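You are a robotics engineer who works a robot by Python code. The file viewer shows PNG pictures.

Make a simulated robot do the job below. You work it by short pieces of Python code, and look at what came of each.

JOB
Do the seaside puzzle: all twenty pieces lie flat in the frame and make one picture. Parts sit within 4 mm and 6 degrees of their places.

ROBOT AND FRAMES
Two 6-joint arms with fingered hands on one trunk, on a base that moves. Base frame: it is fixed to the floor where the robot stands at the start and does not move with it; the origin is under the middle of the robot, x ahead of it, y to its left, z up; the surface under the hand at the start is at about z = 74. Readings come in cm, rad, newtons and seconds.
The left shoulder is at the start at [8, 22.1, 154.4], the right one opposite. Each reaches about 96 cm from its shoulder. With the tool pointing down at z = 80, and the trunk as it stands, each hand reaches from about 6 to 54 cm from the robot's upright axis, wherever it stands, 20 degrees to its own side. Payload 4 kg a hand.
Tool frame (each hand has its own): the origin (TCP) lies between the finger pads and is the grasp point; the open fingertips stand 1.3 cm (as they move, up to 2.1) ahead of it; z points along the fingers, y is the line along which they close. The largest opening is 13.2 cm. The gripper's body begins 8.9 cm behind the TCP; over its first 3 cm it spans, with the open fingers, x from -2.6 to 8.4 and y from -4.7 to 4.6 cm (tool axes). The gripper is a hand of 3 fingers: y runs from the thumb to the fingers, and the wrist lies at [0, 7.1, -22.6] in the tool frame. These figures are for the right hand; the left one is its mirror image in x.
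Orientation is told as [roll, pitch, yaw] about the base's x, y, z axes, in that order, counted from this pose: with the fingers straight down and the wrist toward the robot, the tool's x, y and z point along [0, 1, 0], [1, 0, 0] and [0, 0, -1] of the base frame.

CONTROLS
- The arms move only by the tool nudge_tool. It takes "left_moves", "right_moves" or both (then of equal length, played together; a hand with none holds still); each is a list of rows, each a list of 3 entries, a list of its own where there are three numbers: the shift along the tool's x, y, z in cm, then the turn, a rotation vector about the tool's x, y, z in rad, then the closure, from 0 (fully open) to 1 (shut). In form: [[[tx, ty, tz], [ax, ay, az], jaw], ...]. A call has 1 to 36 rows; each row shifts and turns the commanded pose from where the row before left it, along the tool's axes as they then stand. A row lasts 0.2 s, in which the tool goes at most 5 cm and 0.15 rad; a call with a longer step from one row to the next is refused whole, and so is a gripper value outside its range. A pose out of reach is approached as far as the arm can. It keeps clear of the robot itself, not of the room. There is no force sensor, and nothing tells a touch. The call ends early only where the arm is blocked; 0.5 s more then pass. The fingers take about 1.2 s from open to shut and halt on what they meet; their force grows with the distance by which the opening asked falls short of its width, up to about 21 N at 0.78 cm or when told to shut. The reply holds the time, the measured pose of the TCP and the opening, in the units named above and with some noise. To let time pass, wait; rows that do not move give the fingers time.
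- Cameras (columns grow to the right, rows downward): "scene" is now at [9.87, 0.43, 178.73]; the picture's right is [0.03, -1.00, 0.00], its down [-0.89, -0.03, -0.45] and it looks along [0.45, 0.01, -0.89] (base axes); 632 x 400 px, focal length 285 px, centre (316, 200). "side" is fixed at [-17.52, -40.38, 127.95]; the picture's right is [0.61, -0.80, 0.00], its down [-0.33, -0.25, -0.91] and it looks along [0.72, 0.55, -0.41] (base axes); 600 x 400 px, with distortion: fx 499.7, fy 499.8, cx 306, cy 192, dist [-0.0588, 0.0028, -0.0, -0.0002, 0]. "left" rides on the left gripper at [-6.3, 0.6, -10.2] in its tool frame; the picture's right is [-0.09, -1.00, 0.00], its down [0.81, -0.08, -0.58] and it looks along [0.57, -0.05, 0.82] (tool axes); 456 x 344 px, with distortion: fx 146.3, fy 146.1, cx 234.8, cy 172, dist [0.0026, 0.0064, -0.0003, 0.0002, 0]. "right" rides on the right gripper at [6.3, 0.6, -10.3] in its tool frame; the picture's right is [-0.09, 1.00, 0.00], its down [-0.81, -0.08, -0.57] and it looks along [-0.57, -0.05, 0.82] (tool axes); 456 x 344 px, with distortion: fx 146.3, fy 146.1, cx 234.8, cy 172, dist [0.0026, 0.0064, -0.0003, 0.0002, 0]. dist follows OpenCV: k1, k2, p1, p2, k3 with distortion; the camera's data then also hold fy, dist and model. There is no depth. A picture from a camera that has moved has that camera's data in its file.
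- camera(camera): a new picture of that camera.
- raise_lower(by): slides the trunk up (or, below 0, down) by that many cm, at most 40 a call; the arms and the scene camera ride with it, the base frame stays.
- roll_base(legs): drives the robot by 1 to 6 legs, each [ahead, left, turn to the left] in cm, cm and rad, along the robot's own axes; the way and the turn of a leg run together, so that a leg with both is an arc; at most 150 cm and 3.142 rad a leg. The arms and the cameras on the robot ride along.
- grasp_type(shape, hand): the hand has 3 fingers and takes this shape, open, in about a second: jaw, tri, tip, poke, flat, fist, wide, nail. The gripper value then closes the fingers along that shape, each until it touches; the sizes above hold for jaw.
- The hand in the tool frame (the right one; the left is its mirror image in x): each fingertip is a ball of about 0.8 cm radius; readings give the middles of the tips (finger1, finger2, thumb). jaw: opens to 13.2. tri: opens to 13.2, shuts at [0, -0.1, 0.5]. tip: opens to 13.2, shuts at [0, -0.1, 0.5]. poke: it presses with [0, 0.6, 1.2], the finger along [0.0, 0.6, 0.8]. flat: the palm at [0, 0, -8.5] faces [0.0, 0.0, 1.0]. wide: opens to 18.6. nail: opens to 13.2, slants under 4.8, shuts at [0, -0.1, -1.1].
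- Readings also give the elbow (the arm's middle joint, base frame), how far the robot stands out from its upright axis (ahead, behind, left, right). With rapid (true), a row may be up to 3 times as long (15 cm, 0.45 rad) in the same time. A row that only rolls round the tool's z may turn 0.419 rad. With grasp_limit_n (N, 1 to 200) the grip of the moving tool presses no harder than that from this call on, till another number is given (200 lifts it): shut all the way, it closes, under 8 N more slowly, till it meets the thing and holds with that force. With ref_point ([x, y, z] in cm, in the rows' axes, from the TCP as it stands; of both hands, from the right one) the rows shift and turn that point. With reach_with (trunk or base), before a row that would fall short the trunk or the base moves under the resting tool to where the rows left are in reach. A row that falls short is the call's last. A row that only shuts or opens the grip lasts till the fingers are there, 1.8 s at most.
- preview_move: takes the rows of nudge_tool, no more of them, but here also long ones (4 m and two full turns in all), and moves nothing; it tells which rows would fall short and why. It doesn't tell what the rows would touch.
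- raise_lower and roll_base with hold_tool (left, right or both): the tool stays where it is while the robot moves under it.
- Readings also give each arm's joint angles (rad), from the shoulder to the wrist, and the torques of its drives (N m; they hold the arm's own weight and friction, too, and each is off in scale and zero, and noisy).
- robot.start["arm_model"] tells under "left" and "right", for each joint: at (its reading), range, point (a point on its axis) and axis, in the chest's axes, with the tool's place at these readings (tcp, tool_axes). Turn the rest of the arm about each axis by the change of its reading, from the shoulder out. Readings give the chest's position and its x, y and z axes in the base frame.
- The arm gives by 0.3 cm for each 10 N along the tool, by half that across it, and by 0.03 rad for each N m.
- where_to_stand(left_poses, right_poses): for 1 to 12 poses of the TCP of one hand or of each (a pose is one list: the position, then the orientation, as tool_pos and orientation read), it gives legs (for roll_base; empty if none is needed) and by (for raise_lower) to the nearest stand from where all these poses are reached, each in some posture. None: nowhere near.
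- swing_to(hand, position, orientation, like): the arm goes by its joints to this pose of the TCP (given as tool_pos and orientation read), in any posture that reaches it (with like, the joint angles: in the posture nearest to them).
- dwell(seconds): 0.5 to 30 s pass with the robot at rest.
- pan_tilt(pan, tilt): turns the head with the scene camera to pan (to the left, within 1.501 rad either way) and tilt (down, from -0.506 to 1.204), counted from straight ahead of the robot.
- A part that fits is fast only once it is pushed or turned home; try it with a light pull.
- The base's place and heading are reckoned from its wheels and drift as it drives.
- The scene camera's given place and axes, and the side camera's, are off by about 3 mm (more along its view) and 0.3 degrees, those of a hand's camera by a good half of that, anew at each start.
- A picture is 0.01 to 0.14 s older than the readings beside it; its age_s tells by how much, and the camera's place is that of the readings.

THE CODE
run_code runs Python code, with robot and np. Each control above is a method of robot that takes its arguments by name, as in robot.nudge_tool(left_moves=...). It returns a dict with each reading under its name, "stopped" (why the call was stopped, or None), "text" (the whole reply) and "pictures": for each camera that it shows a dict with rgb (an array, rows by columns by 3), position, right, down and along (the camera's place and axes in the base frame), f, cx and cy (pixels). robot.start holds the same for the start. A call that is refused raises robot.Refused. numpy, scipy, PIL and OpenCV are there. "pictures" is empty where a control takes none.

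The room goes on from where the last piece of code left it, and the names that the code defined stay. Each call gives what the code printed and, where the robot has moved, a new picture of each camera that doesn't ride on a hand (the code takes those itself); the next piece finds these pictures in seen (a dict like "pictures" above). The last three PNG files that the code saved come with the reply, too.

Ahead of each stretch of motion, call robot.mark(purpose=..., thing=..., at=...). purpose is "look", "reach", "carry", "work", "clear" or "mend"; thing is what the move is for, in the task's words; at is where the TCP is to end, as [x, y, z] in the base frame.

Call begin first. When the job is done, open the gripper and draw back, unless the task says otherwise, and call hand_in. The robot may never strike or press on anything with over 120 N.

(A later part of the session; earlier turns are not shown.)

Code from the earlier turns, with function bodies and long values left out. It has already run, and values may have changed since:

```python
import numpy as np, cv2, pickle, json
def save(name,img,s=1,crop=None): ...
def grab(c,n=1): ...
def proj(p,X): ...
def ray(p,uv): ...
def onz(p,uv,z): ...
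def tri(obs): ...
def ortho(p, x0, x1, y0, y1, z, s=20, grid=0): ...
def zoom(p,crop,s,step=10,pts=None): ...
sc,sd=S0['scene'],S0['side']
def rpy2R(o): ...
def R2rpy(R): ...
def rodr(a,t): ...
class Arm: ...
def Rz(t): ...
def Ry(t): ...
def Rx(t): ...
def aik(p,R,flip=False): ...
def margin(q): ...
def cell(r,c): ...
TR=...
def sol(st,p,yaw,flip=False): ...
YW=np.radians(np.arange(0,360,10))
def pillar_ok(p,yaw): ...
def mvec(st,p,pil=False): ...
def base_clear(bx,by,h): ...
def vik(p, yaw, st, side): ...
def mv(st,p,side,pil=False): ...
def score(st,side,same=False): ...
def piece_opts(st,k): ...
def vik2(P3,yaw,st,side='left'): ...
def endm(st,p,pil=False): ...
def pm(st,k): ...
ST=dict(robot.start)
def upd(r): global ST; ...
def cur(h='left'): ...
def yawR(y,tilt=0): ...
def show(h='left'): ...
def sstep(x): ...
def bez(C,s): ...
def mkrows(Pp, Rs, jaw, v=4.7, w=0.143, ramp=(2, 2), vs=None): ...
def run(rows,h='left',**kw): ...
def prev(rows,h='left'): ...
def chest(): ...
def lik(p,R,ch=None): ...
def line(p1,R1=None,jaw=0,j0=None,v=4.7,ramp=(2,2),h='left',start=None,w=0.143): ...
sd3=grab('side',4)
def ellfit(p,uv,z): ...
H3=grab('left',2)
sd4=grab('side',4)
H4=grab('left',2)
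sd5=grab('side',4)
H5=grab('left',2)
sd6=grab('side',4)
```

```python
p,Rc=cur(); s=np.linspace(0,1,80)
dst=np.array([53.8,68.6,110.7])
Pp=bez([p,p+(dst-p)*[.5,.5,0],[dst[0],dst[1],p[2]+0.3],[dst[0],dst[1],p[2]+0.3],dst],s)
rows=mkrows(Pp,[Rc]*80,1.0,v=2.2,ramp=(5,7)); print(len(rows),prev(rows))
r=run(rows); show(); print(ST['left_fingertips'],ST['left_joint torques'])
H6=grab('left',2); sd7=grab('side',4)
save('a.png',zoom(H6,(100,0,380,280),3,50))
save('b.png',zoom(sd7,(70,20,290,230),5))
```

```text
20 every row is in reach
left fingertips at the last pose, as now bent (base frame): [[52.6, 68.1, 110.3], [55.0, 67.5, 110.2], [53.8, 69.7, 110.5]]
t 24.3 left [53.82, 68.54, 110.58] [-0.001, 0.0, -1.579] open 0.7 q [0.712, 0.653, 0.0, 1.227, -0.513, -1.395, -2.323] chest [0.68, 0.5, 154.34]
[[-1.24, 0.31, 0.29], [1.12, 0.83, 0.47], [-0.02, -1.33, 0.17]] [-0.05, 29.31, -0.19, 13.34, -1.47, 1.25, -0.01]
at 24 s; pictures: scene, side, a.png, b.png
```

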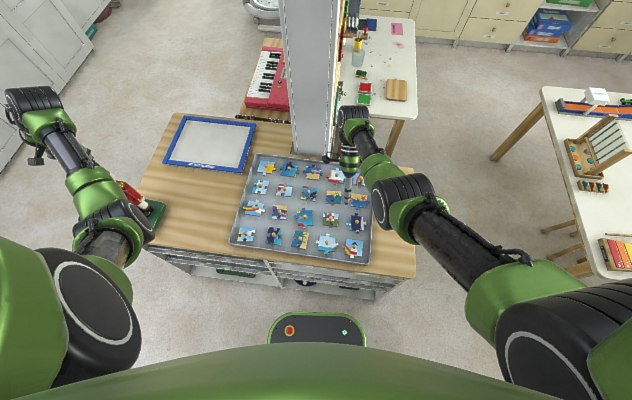

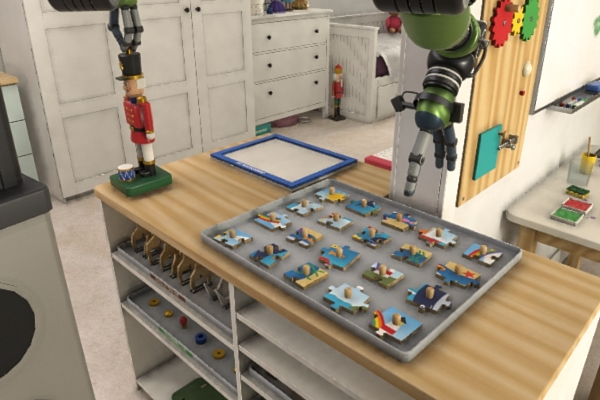

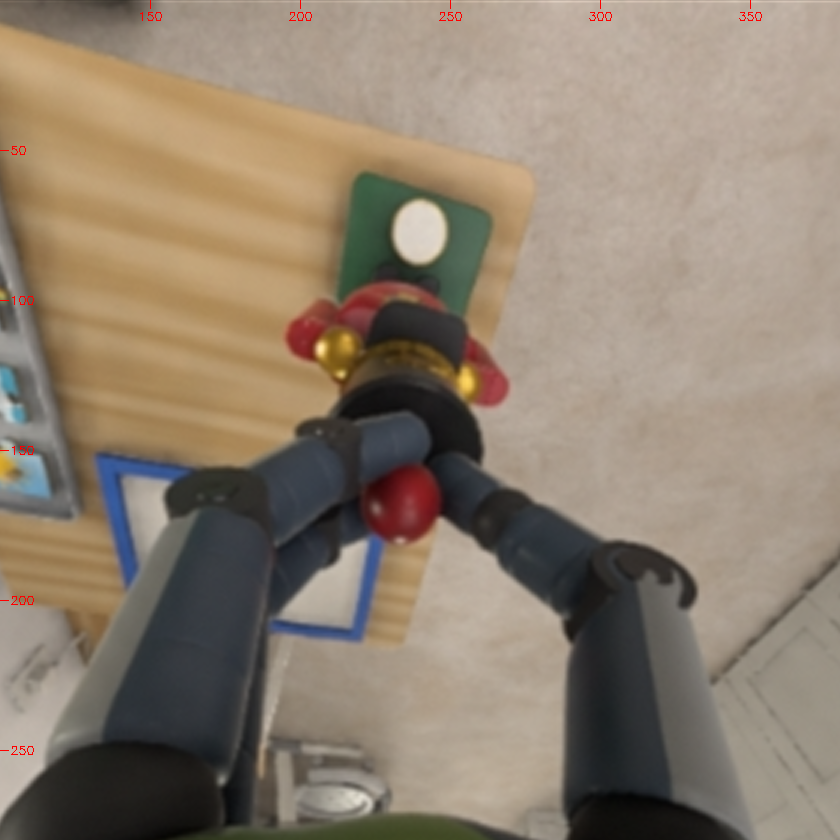

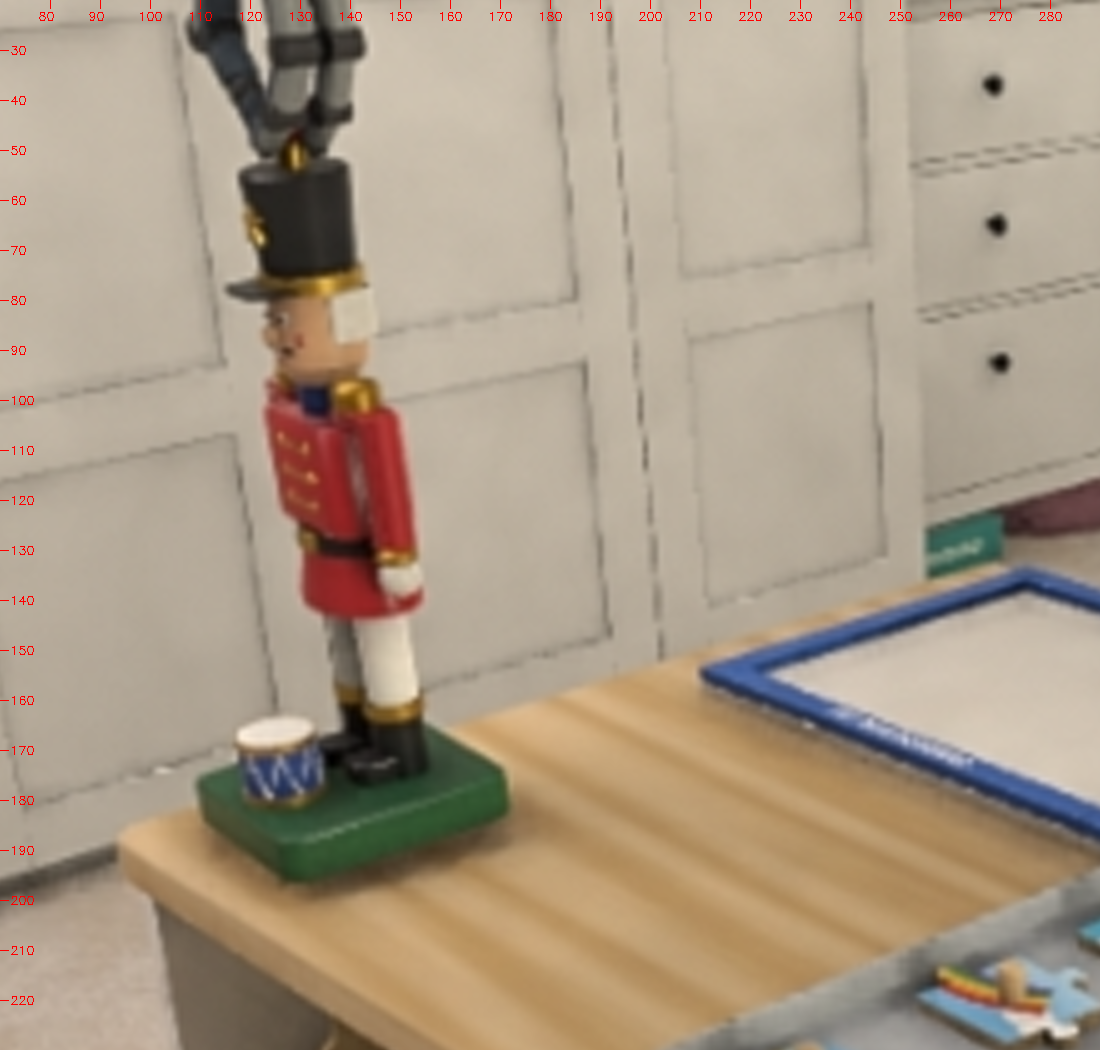

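```python
# tool x = +X, tool z = down
rows=[[[0,0,0.2],[0,0,0],1.0],[[0.1,0,0.25],[0,0,0],1.0],[[0.3,0,0.2],[0,0,0],1.0],[[0.3,0,0.15],[0,0,0],1.0],[[0.25,0,0.1],[0,0,0],1.0]]
r=run(rows); show(); print(ST['left_fingertips'],ST['left_joint torques'])
if ST['left_joint torques'][3]<10.5:
    robot.mark(purpose='clear',thing='nutcracker',at=[54.8,68.5,116])
    r=run([[[0,0,0],[0,0,0],0.66]]); show(); print(ST['left_fingertips'],ST['left_joint torques'])
H7=grab('left',2); sd8=grab('side',4)
save('a.png',zoom(H7,(100,0,380,280),3,50))
save('b.png',zoom(sd8,(70,20,290,230),5))
```

```text
t 25.9 left [54.63, 68.54, 109.98] [-0.001, 0.002, -1.579] open 0.68 q [0.702, 0.675, 0.0, 1.166, -0.522, -1.367, -2.295] chest [0.56, 0.35, 154.57]
[[-1.27, 0.17, 0.23], [1.29, 0.75, 0.5], [-0.02, -1.33, 0.17]] [-1.76, 25.32, -0.18, 10.53, -0.63, 0.76, 0.15]
at 26 s; pictures: scene, side, a.png, b.png
```

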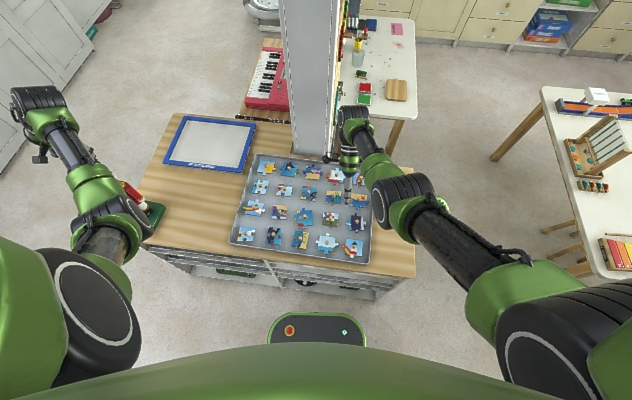

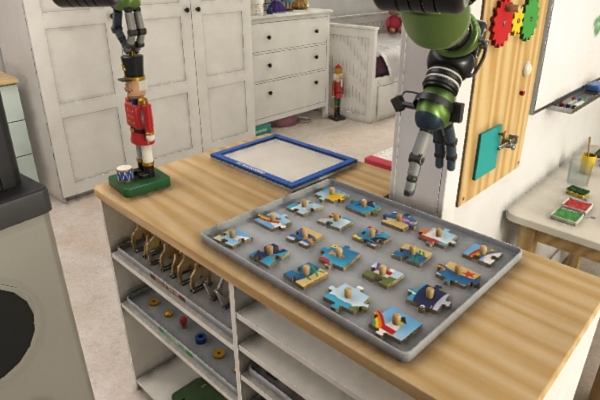

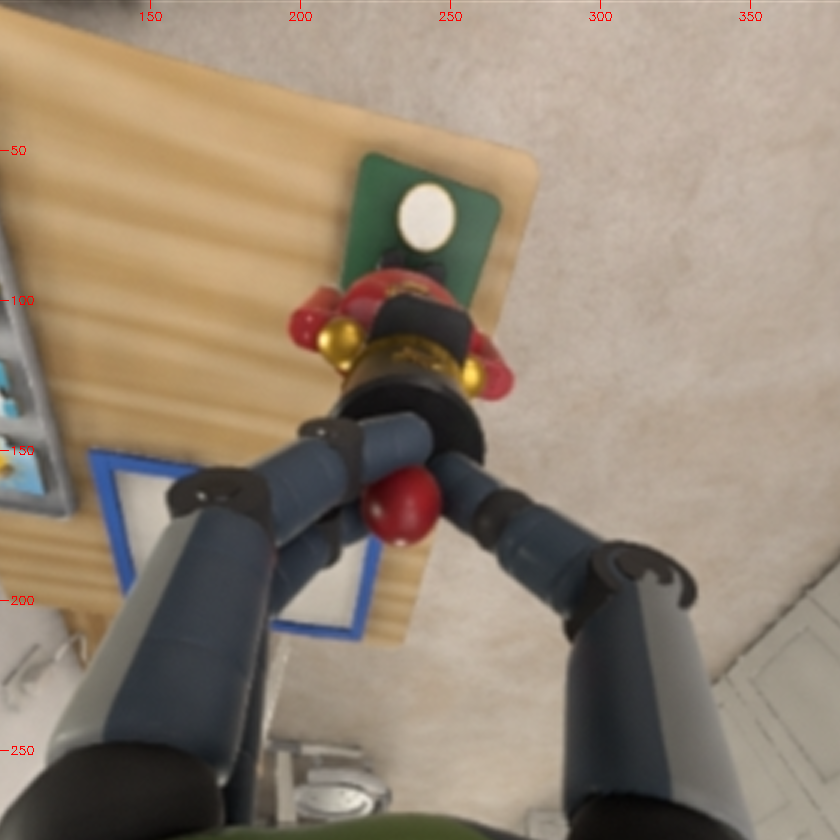

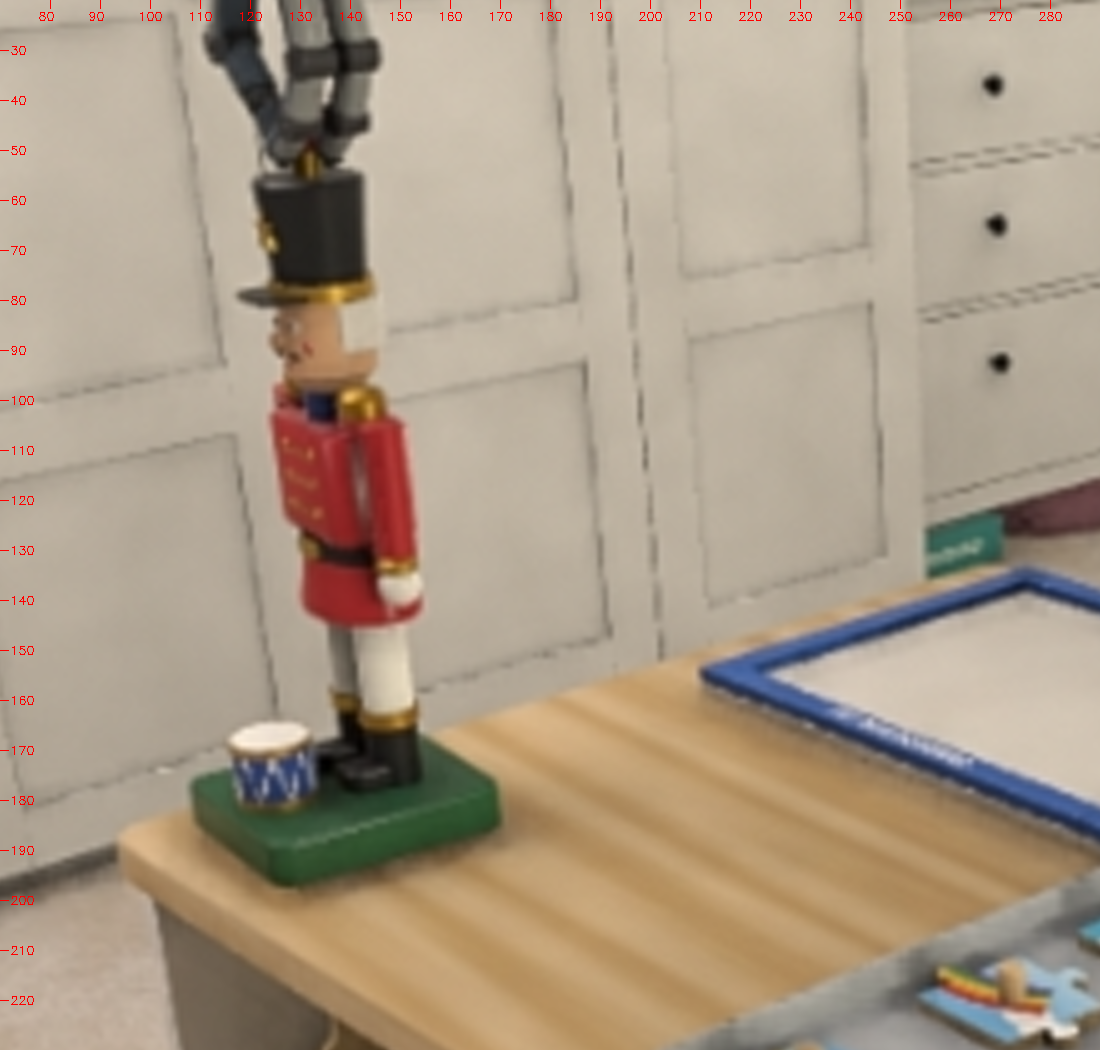

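```python
robot.mark(purpose='clear',thing='nutcracker',at=[41,43,115])
r=run([[[0,0,0.1],[0,0,0],1.0],[[0,0,0],[0,0,0],0.66]]); show(); print(ST['left_fingertips'],ST['left_joint torques'])
NUT2=cur(); H7=grab('left',2); sd8=grab('side',2)
p,Rc=cur(); s=np.linspace(0,1,100)
dst=np.array([41,43,115.5])
Pp=bez([p,p+[0,0,7],p+[0,0,9],p+[-3,-6,7],dst+[0,0,1],dst],s)
Rs=[yawR(np.radians(-90.4-27*sstep((u-0.3)/0.7))) for u in s]
rows=mkrows(Pp,Rs,0.66,ramp=(2,2)); print(len(rows),prev(rows))
for u in range(0,100,10): print(Pp[u].round(1),lik(Pp[u],Rs[u])[0].round(2))
save('b.png',zoom(sd8,(70,20,290,230),4))
```

```text
t 28.4 left [54.82, 68.45, 109.71] [-0.001, 0.002, -1.579] open 4.53 q [0.702, 0.677, 0.0, 1.147, -0.524, -1.353, -2.288] chest [0.44, 0.2, 154.43]
[[-1.21, 3.13, 0.58], [1.13, 2.98, 0.56], [0.04, -3.21, 0.38]] [-0.35, 19.98, -0.24, 7.27, -0.46, 0.37, 0.04]
10 every row is in reach
left fingertips at the last pose, as now bent (base frame): [[38.5, 40.7, 115.0], [40.7, 39.7, 115.0], [42.5, 45.8, 115.1]]
[ 54.8  68.4 109.7] [ 0.7   0.7   0.    1.11 -0.53 -1.34 -2.28]
[ 54.8  68.4 112.7] [ 0.7   0.71  0.    1.17 -0.52 -1.41 -2.32]
[ 54.6  68.  114.9] [ 0.69  0.71  0.    1.23 -0.52 -1.46 -2.34]
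[ 54.   66.8 116.2] [ 0.69  0.69  0.    1.31 -0.52 -1.52 -2.37]
[ 52.9  64.7 116.8] [ 0.67  0.63  0.    1.43 -0.51 -1.57 -2.41]
[ 51.2  61.6 117. ] [ 0.65  0.55  0.    1.6  -0.49 -1.61 -2.48]
[ 49.   57.5 116.9] [ 0.62  0.43  0.    1.78 -0.45 -1.65 -2.56]
[ 46.4  52.8 116.7] [ 0.58  0.31  0.    1.97 -0.42 -1.69 -2.63]
[ 43.8  48.1 116.3] [ 0.53  0.19  0.    2.13 -0.4  -1.72 -2.68]
[ 41.8  44.4 115.9] [ 0.48  0.1   0.    2.24 -0.4  -1.73 -2.7 ]
at 28 s; pictures: scene, side, b.png
```

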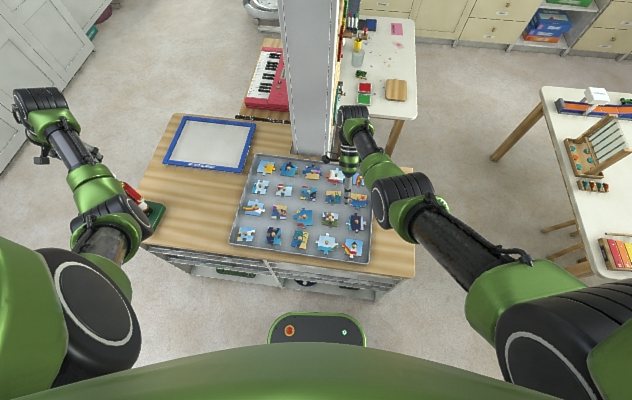

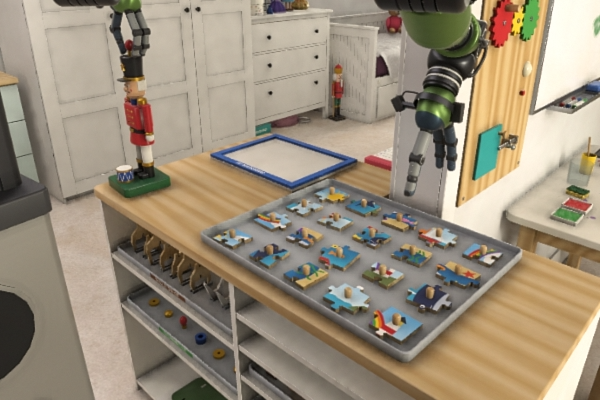

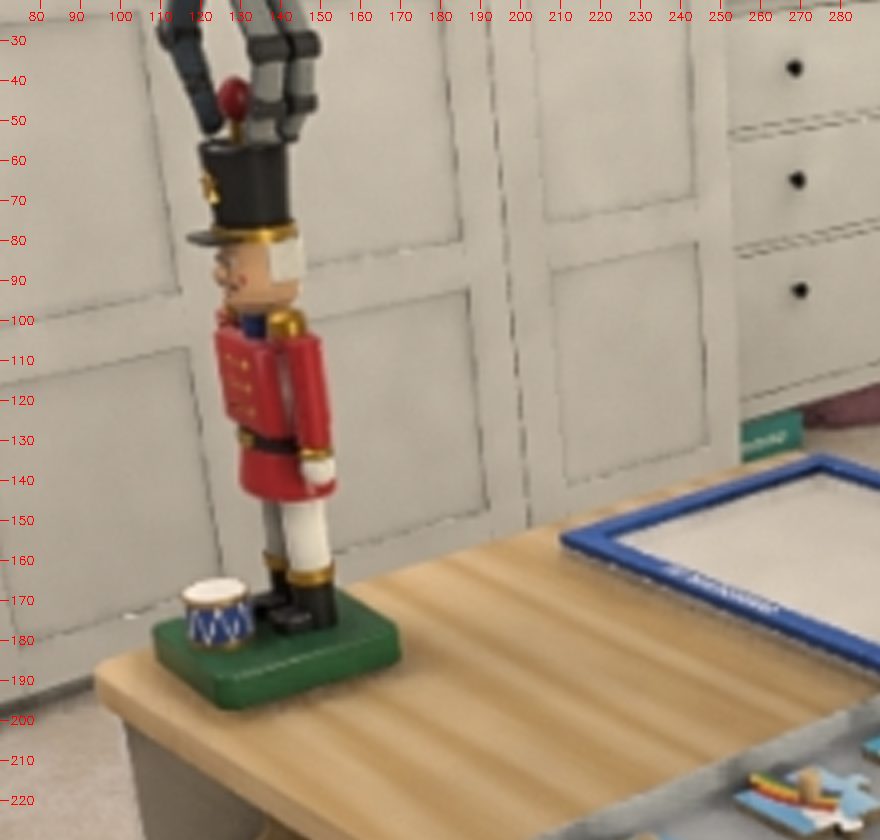

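```python
r=run(rows); show()
H8=grab('left',4); sc2=grab('scene',8); sd9=grab('side',8)
print('top edge, hand cam',onz(H6,[(100,9),(150,22),(220,41),(272,54)],74).round(1).tolist())
print('foot, side cam',onz(sd,[(137,388)],0).round(1), 'scene',onz(sc2,[(191,274),(282,287),(374,300)],0).round(1).tolist())
print(ST['robot x, y, heading'],ST['stands out'])
print('nut',tri([(sd9,(128.7,44.3)),(H7,(234,168))]))
save('a.png',zoom(H8,(0,0,456,344),3,50)); save('b.png',zoom(H7,(100,0,380,280),3,50))
```

```text
t 30.9 left [40.91, 42.98, 115.51] [-0.005, 0.0, -2.047] open 4.56 q [0.456, 0.047, 0.0, 2.293, -0.401, -1.733, -2.693] chest [0.46, 0.16, 154.47]
top edge, hand cam [[39.9, 38.1, 74.0], [40.7, 48.2, 74.0], [42.3, 63.9, 74.0], [43.6, 76.9, 74.0]]
foot, side cam [[45.9 79.1  0. ]] scene [[46.6, 78.9, 0.0], [40.3, 21.8, 0.0], [34.4, -33.8, 0.0]]
[0.2, -0.19, -0.001] [72.9, 29.0, 49.6, 30.6]
nut (array([ 54.40381351,  68.32631781, 111.0225175 ]), [array([-0.75,  0.46]), array([-1.4 ,  2.44])])
at 31 s; pictures: scene, side, a.png, b.png
```

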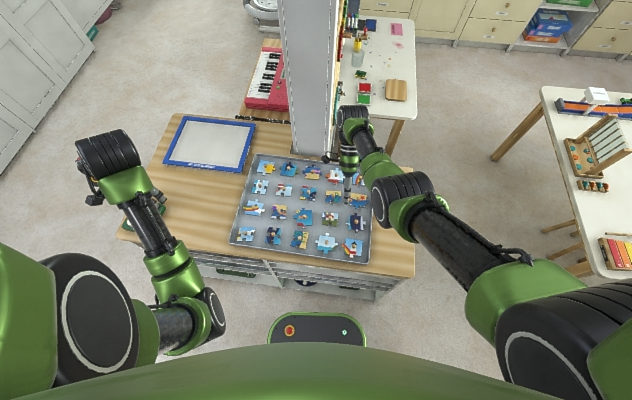

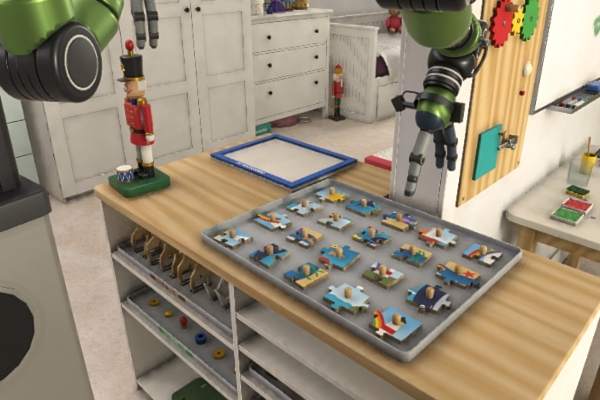

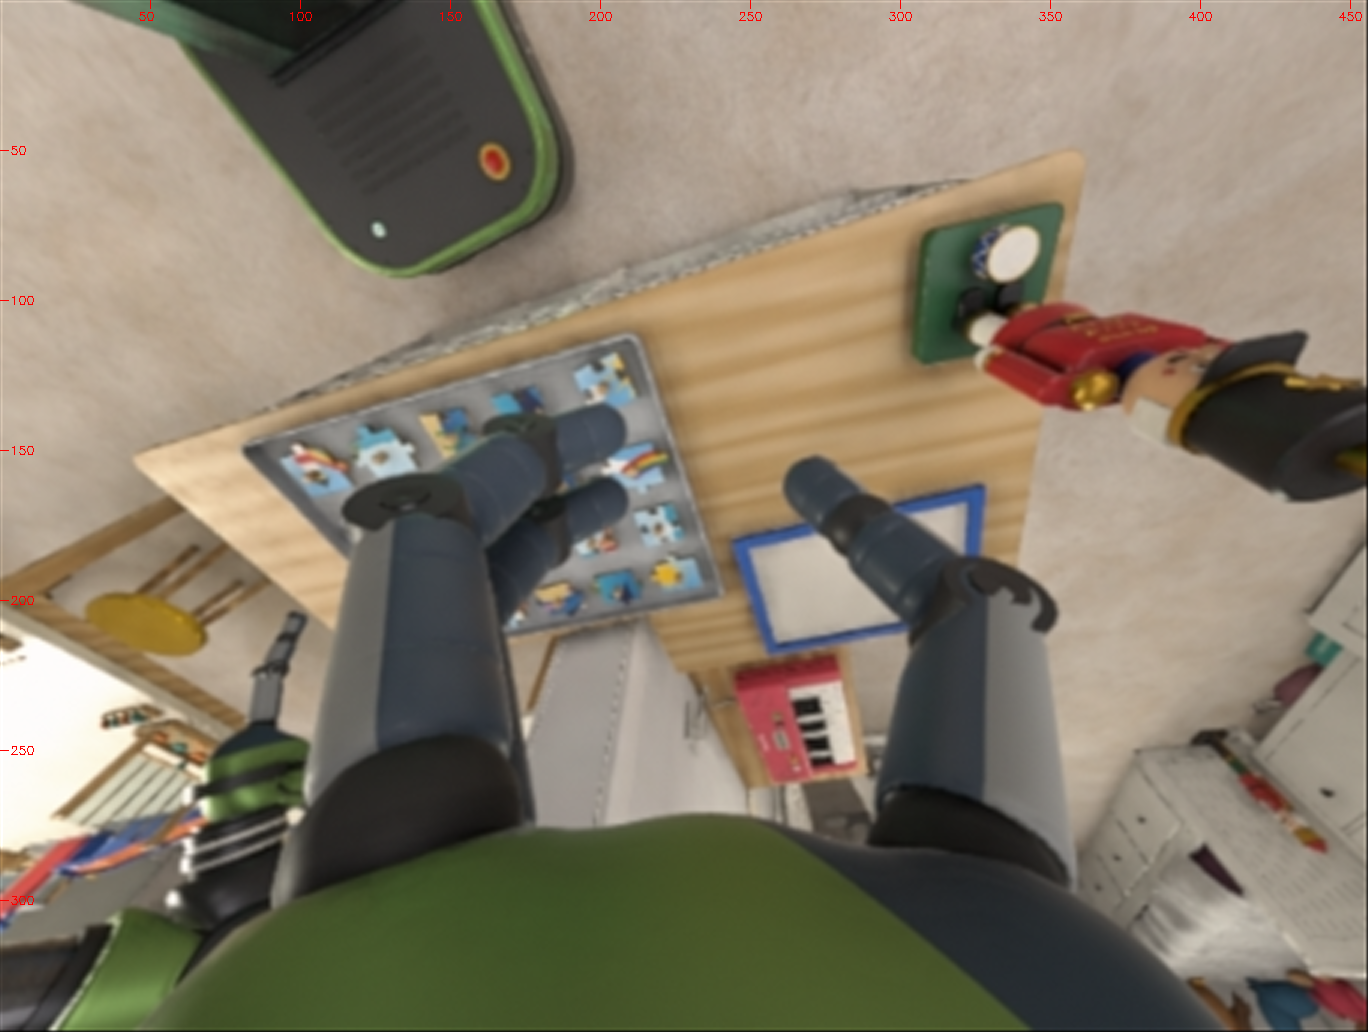

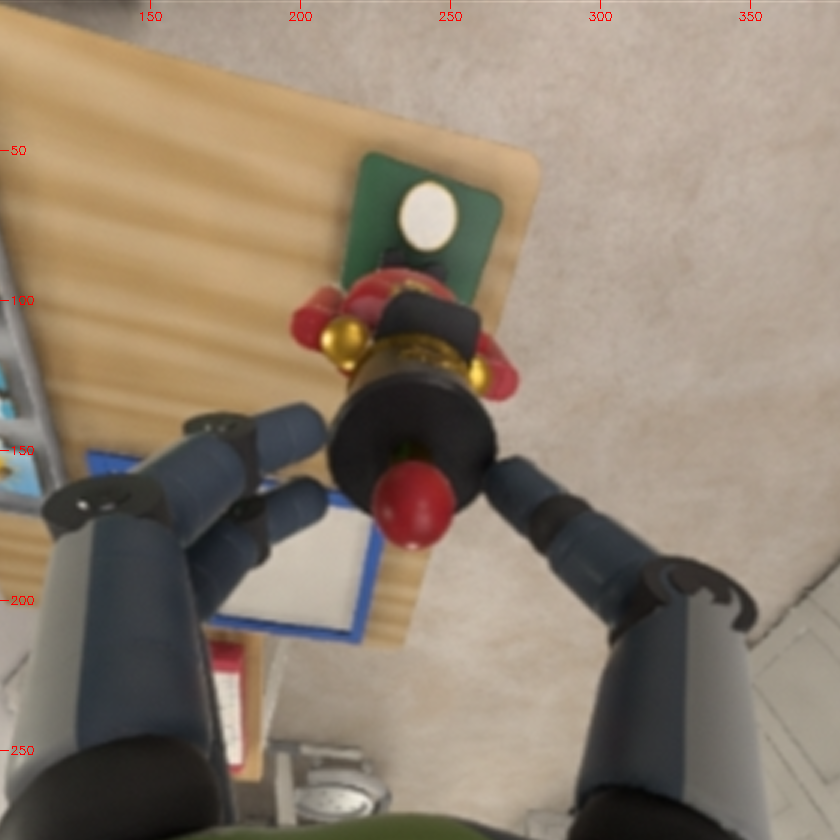

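```python
print('button',tri([(H8,(164.7,53.7)),(sc2,(289,330))]),'lamp',tri([(H8,(126,76.5)),(sc2,(344,331.7))]))
save('a.png',zoom(H8,(50,0,330,150),5,10))
```

```text
button (array([15.44308313, 13.53475834, 27.32131399]), [array([0.05, 0.45]), array([-0.2 ,  0.33])]) lamp (array([ 15.51419994, -13.14852058,  26.82541525]), [array([0.07, 0.27]), array([-0.09,  0.23])])
at 31 s; pictures: a.png
```

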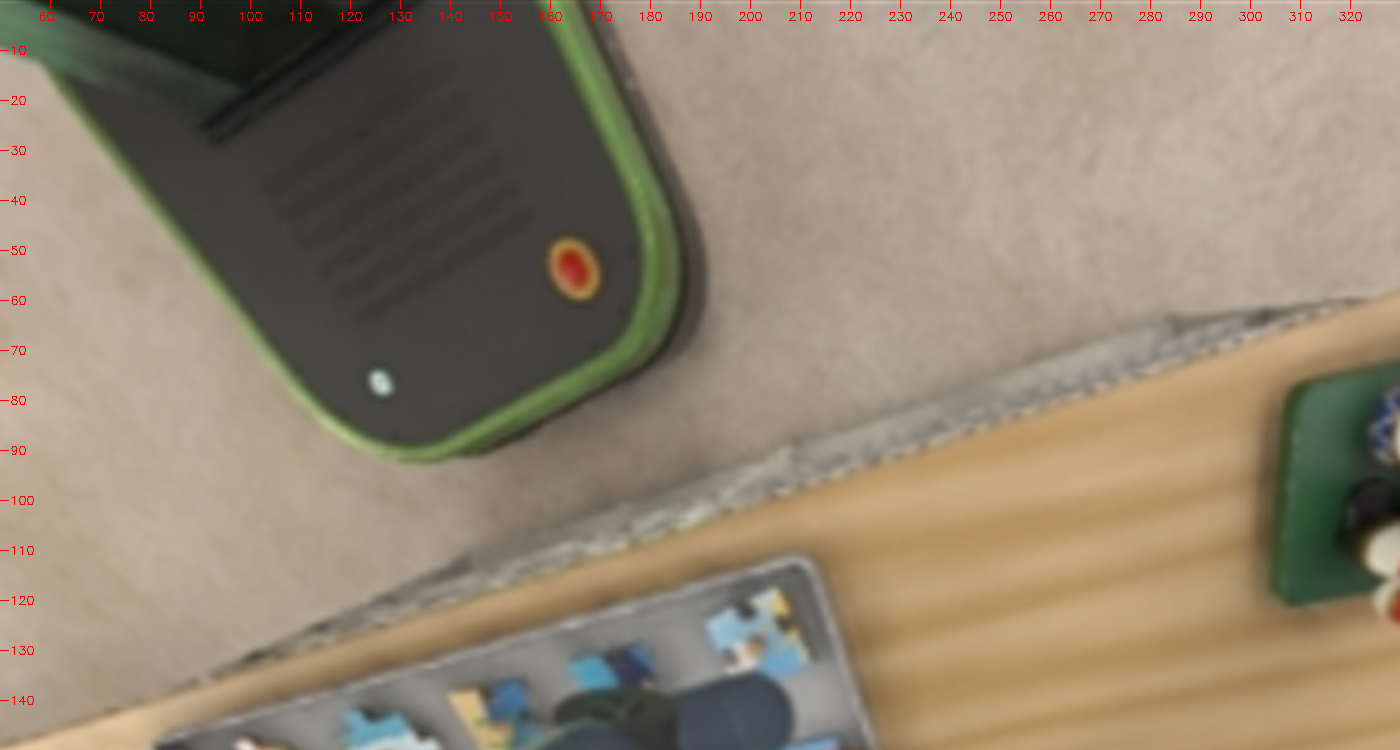

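```python
print('foot',onz(H8,[(143,112),(208,89),(284,63.3)],0).round(1).tolist())
for z in (26,15,5): print(z,onz(H8,[(166,0),(181,31),(186,52),(184,66),(176,75),(150,88),(134,92.5)],z)[:,:2].round(1).tolist())
print('top rim',onz(H8,[(161,0),(178,36),(181,50),(180,63),(174,71),(145,87),(133,91),(115,84),(90,54)],26)[:,:2].round(1).tolist())
print('bumper',onz(H8,[(170,0),(186,34),(191,54),(188,67)],5)[:,:2].round(1).tolist())
print('scene outline',onz(sc2,[(267,343),(268,333),(273,322),(281,315),(291,311.5),(316,311.3)],24)[:,:2].round(1).tolist())
def twist(d,th):
    k=1 if abs(th)<1e-6 else (th/2)/np.sin(th/2); return k*Rz(-th/2)[:2,:2]@d
TH=np.radians(-73); d=np.array([9.2,42.3])-[0.2,-0.19]; v=twist(d,TH); print(v)
for f in np.linspace(0.1,1,10):
    th=TH*f; k=np.sin(th/2)/(th/2); pos=[0.2,-0.19]+k*Rz(th/2)[:2,:2]@(v*f)
    print(round(f,1),pos.round(1),round(base_clear(*pos,th),1),'L',(pos+Rz(th)[:2,:2]@[40.7,43.2]).round(0),'R',(pos+Rz(th)[:2,:2]@[59.5,-8.2]).round(0))
```

```text
foot [[33.5, -34.8, -0.0], [38.6, 22.1, 0.0], [44.6, 77.9, 0.0]]
26 [[0.1, 25.7], [10.9, 26.2], [18.6, 24.1], [23.2, 19.8], [25.0, 13.2], [24.7, -4.8], [23.1, -15.4]]
15 [[-3.8, 23.5], [8.2, 24.1], [16.7, 21.7], [21.9, 17.0], [23.9, 9.7], [23.6, -10.3], [21.8, -22.0]]
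5 [[-7.3, 21.6], [5.8, 22.2], [15.1, 19.6], [20.7, 14.4], [22.9, 6.5], [22.5, -15.4], [20.5, -28.1]]
top rim [[-0.7, 23.6], [11.9, 23.8], [16.9, 22.1], [21.3, 18.5], [23.1, 13.3], [23.2, -7.2], [22.3, -15.3], [15.7, -22.3], [1.1, -23.3]]
bumper [[-6.5, 23.6], [8.0, 24.3], [17.1, 22.1], [22.1, 16.6]]
scene outline [[9.7, 24.0], [14.1, 24.0], [19.1, 22.0], [22.5, 18.3], [24.3, 13.3], [24.8, 0.6]]
[-19.31979525  42.31377613]
0.1 [-1.5  4.2] 13.7 L [44. 42.] R [ 57. -12.]
0.2 [-2.5  8.7] 13.9 L [48. 40.] R [ 53. -14.]
0.3 [-3.1 13.3] 13.7 L [51. 38.] R [ 49. -17.]
0.4 [-3.  17.9] 13.2 L [54. 36.] R [ 45. -18.]
0.5 [-2.3 22.5] 12.4 L [56. 33.] R [ 41. -19.]
0.6 [-1.1 27. ] 11.2 L [58. 30.] R [ 36. -20.]
0.7 [ 0.8 31.3] 9.7 L [60. 27.] R [ 32. -20.]
0.8 [ 3.1 35.3] 7.9 L [61. 23.] R [ 27. -20.]
0.9 [ 5.9 39. ] 5.9 L [62. 20.] R [ 23. -19.]
1.0 [ 9.2 42.3] 3.7 L [62. 16.] R [ 19. -17.]
at 31 s; pictures: none, as the robot has not moved
```

```python
def clr(bx,by,h):
    n=np.array([1,-0.1])/np.hypot(1,0.1); nl=Rz(-h)[:2,:2]@n; D=36.9*n[0]-np.dot(n,(bx,by))
    return round(D-(11.5*nl[0]+11*nl[1]+13.5),1),round(D-(25*nl[0]+24.4*nl[1]),1)
for k in TR: TR[k]=(TR[k][0]-0.4,TR[k][1],TR[k][2])
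PIL={(x,y):np.array([pillar_ok((x,y,77),w) for w in YW]) for x,y,_ in TR.values()}
FC=np.array([89.1,50.0])
for st in [(7.6,42.3,-73),(7.3,40,-70),(8.6,43,-76),(9.3,44,-78),(8.3,41,-75),(9.2,42.3,-73)]:
    st=(st[0],st[1],np.radians(st[2])); M={k:pm(st,k) for k in TR}
    v=sorted((round(float(np.minimum(a,b).max()),2),k) for k,(a,b) in M.items()); w=sorted((round(float(np.minimum(a.max(1),b.max(1)).max()),2),k) for k,(a,b) in M.items())
    print(np.round(st,2),clr(*st),v[:5],w[:3])
```

```text
[ 7.6  42.3  -1.27] (np.float64(5.3), np.float64(1.2)) [(0.07, (0, 2)), (0.15, (0, 1)), (0.16, (0, 3)), (0.18, (0, 0)), (0.21, (1, 0))] [(0.25, (0, 3)), (0.31, (2, 2)), (0.32, (1, 1))]
[ 7.3  40.   -1.22] (np.float64(5.0), np.float64(0.6)) [(0.05, (0, 2)), (0.13, (0, 1)), (0.16, (0, 0)), (0.18, (0, 3)), (0.2, (1, 0))] [(0.27, (0, 3)), (0.32, (2, 2)), (0.36, (1, 1))]
[ 8.6  43.   -1.33] (np.float64(4.7), np.float64(1.0)) [(0.1, (0, 2)), (0.18, (0, 1)), (0.18, (0, 3)), (0.21, (0, 0)), (0.25, (1, 1))] [(0.25, (2, 2)), (0.26, (3, 0)), (0.27, (1, 1))]
[ 9.3  44.   -1.36] (np.float64(4.4), np.float64(1.0)) [(0.13, (0, 2)), (0.16, (0, 3)), (0.18, (0, 1)), (0.21, (2, 2)), (0.22, (3, 0))] [(0.22, (3, 0)), (0.24, (2, 2)), (0.26, (2, 0))]
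[ 8.3  41.   -1.31] (np.float64(4.7), np.float64(0.9)) [(0.07, (0, 2)), (0.16, (0, 0)), (0.16, (0, 1)), (0.21, (1, 0)), (0.22, (0, 3))] [(0.25, (3, 0)), (0.26, (2, 2)), (0.28, (0, 3))]
[ 9.2  42.3  -1.27] (np.float64(3.7), np.float64(-0.4)) [(0.13, (0, 2)), (0.16, (0, 3)), (0.19, (0, 1)), (0.25, (0, 0)), (0.27, (2, 2))] [(0.3, (0, 3)), (0.3, (2, 2)), (0.31, (1, 1))]
at 31 s; pictures: none, as the robot has not moved
```

```python
TH=np.radians(-76); d=np.array([8.7,43.5])-[0.2,-0.19]; v=twist(d,TH); print(v)
robot.mark(purpose='reach',thing='puzzle pieces in the tray: take a stand that reaches tray and frame',at=[60.5,14.5,115.5])
r=upd(robot.roll_base(legs=[[float(v[0]),float(v[1]),float(TH)]])); print(r['text'])
H9=grab('left',4); save('a.png',zoom(H9,(0,0,456,344),3,50))
```

```text
[-21.76074509  42.72539299]
t: 34.8
left_tool_pos: [58.18, 11.62, 115.63]
left_orientation: [-0.006, 0.0, 2.854]
left_opening: 4.56
left_shape: jaw
left_fingertips: [[-1.21, 3.13, 0.58], [1.13, 2.98, 0.56], [0.04, -3.21, 0.38]]
left_joint angles: [0.456, 0.049, 0.0, 2.292, -0.401, -1.735, -2.693]
left_joint torques: [-0.02, 7.7, -0.13, 6.68, -0.21, 0.52, -0.03]
left_elbow: [35.18, 35.49, 117.5]
right_tool_pos: [11.29, -16.52, 94.45]
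right_orientation: [-0.002, 0.005, -1.383]
right_opening: 13.17
right_shape: jaw
right_fingertips: [[1.18, 7.39, 0.47], [-1.18, 7.36, 0.42], [-0.03, -7.49, 0.39]]
right_joint angles: [-0.227, 0.724, 0.0, 0.614, 0.161, -2.018, 0.244]
right_joint torques: [-2.08, 23.35, 0.27, 7.86, 0.33, -0.67, 0.11]
right_elbow: [-0.59, 6.55, 128.73]
trunk travel left (down, up): [-79.7, 4.3]
robot x, y, heading: [8.48, 43.88, -1.378]
stands out: [73.0, 29.0, 49.5, 30.7]
chest position: [8.53, 43.3, 154.3]
chest axes: [[0.1881, -0.9821, -0.0034], [0.9821, 0.1881, 0.0], [0.0007, -0.0033, 1.0]]
head pan, tilt: [0.028, 1.1]
cut short: leg 1
at 35 s; pictures: scene, side, a.png
```

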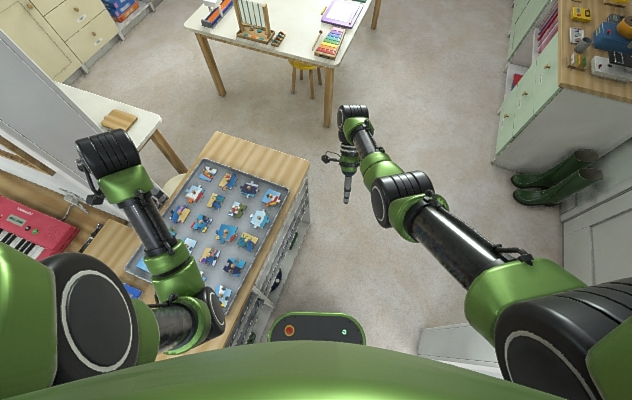

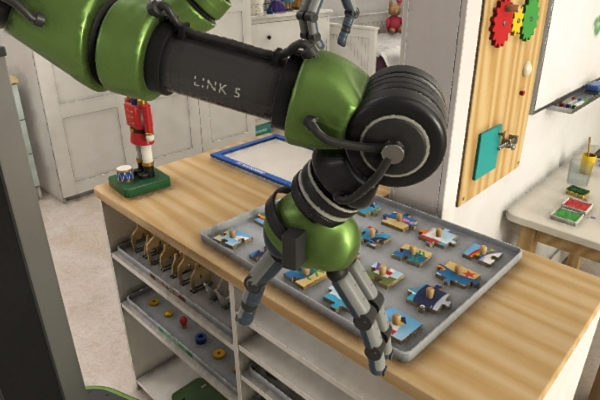

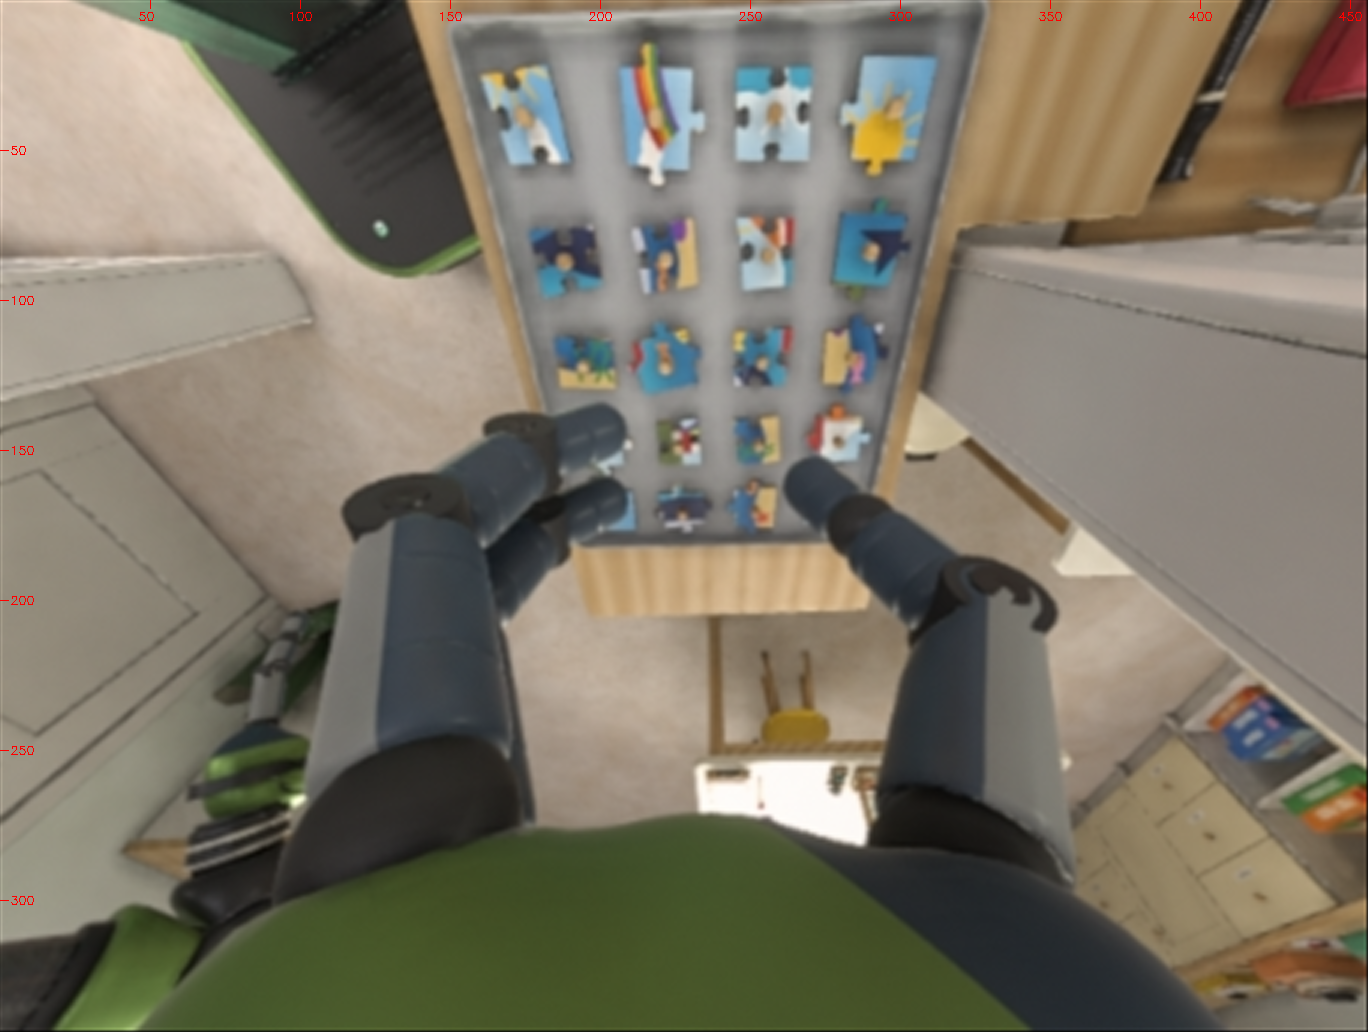

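```python
print({k:v for k,v in r.items() if k not in ('pictures','text') and ('left' not in k and 'right' not in k)})
sc3=grab('scene',6); Hr=grab('right',4); sd10=grab('side',4)
print('panel foot scene',onz(sc3,[(422,328),(418,352)],0).round(1).tolist(),'hand',onz(H9,[(92,84),(104,107)],0).round(1).tolist())
save('a.png',zoom(sc3,(230,200,632,400),3,20)); save('b.png',zoom(Hr,(0,0,456,344),3,50))
save('c.png',ortho(H9,35,85,-25,35,75,22,5))
```

```text
{'stopped': None, 't': 34.8, 'robot x, y, heading': [8.48, 43.88, -1.378], 'stands out': [73.0, 29.0, 49.5, 30.7], 'chest position': [8.53, 43.3, 154.3], 'chest axes': [[0.1881, -0.9821, -0.0034], [0.9821, 0.1881, 0.0], [0.0007, -0.0033, 1.0]], 'head pan, tilt': [0.028, 1.1], 'cut short': 'leg 1'}
panel foot scene [[-47.1, 13.0, 0.0], [-45.5, 25.8, 0.0]] hand [[-45.0, 29.0, -0.0], [-47.6, 13.7, -0.0]]
at 35 s; pictures: a.png, b.png, c.png
```

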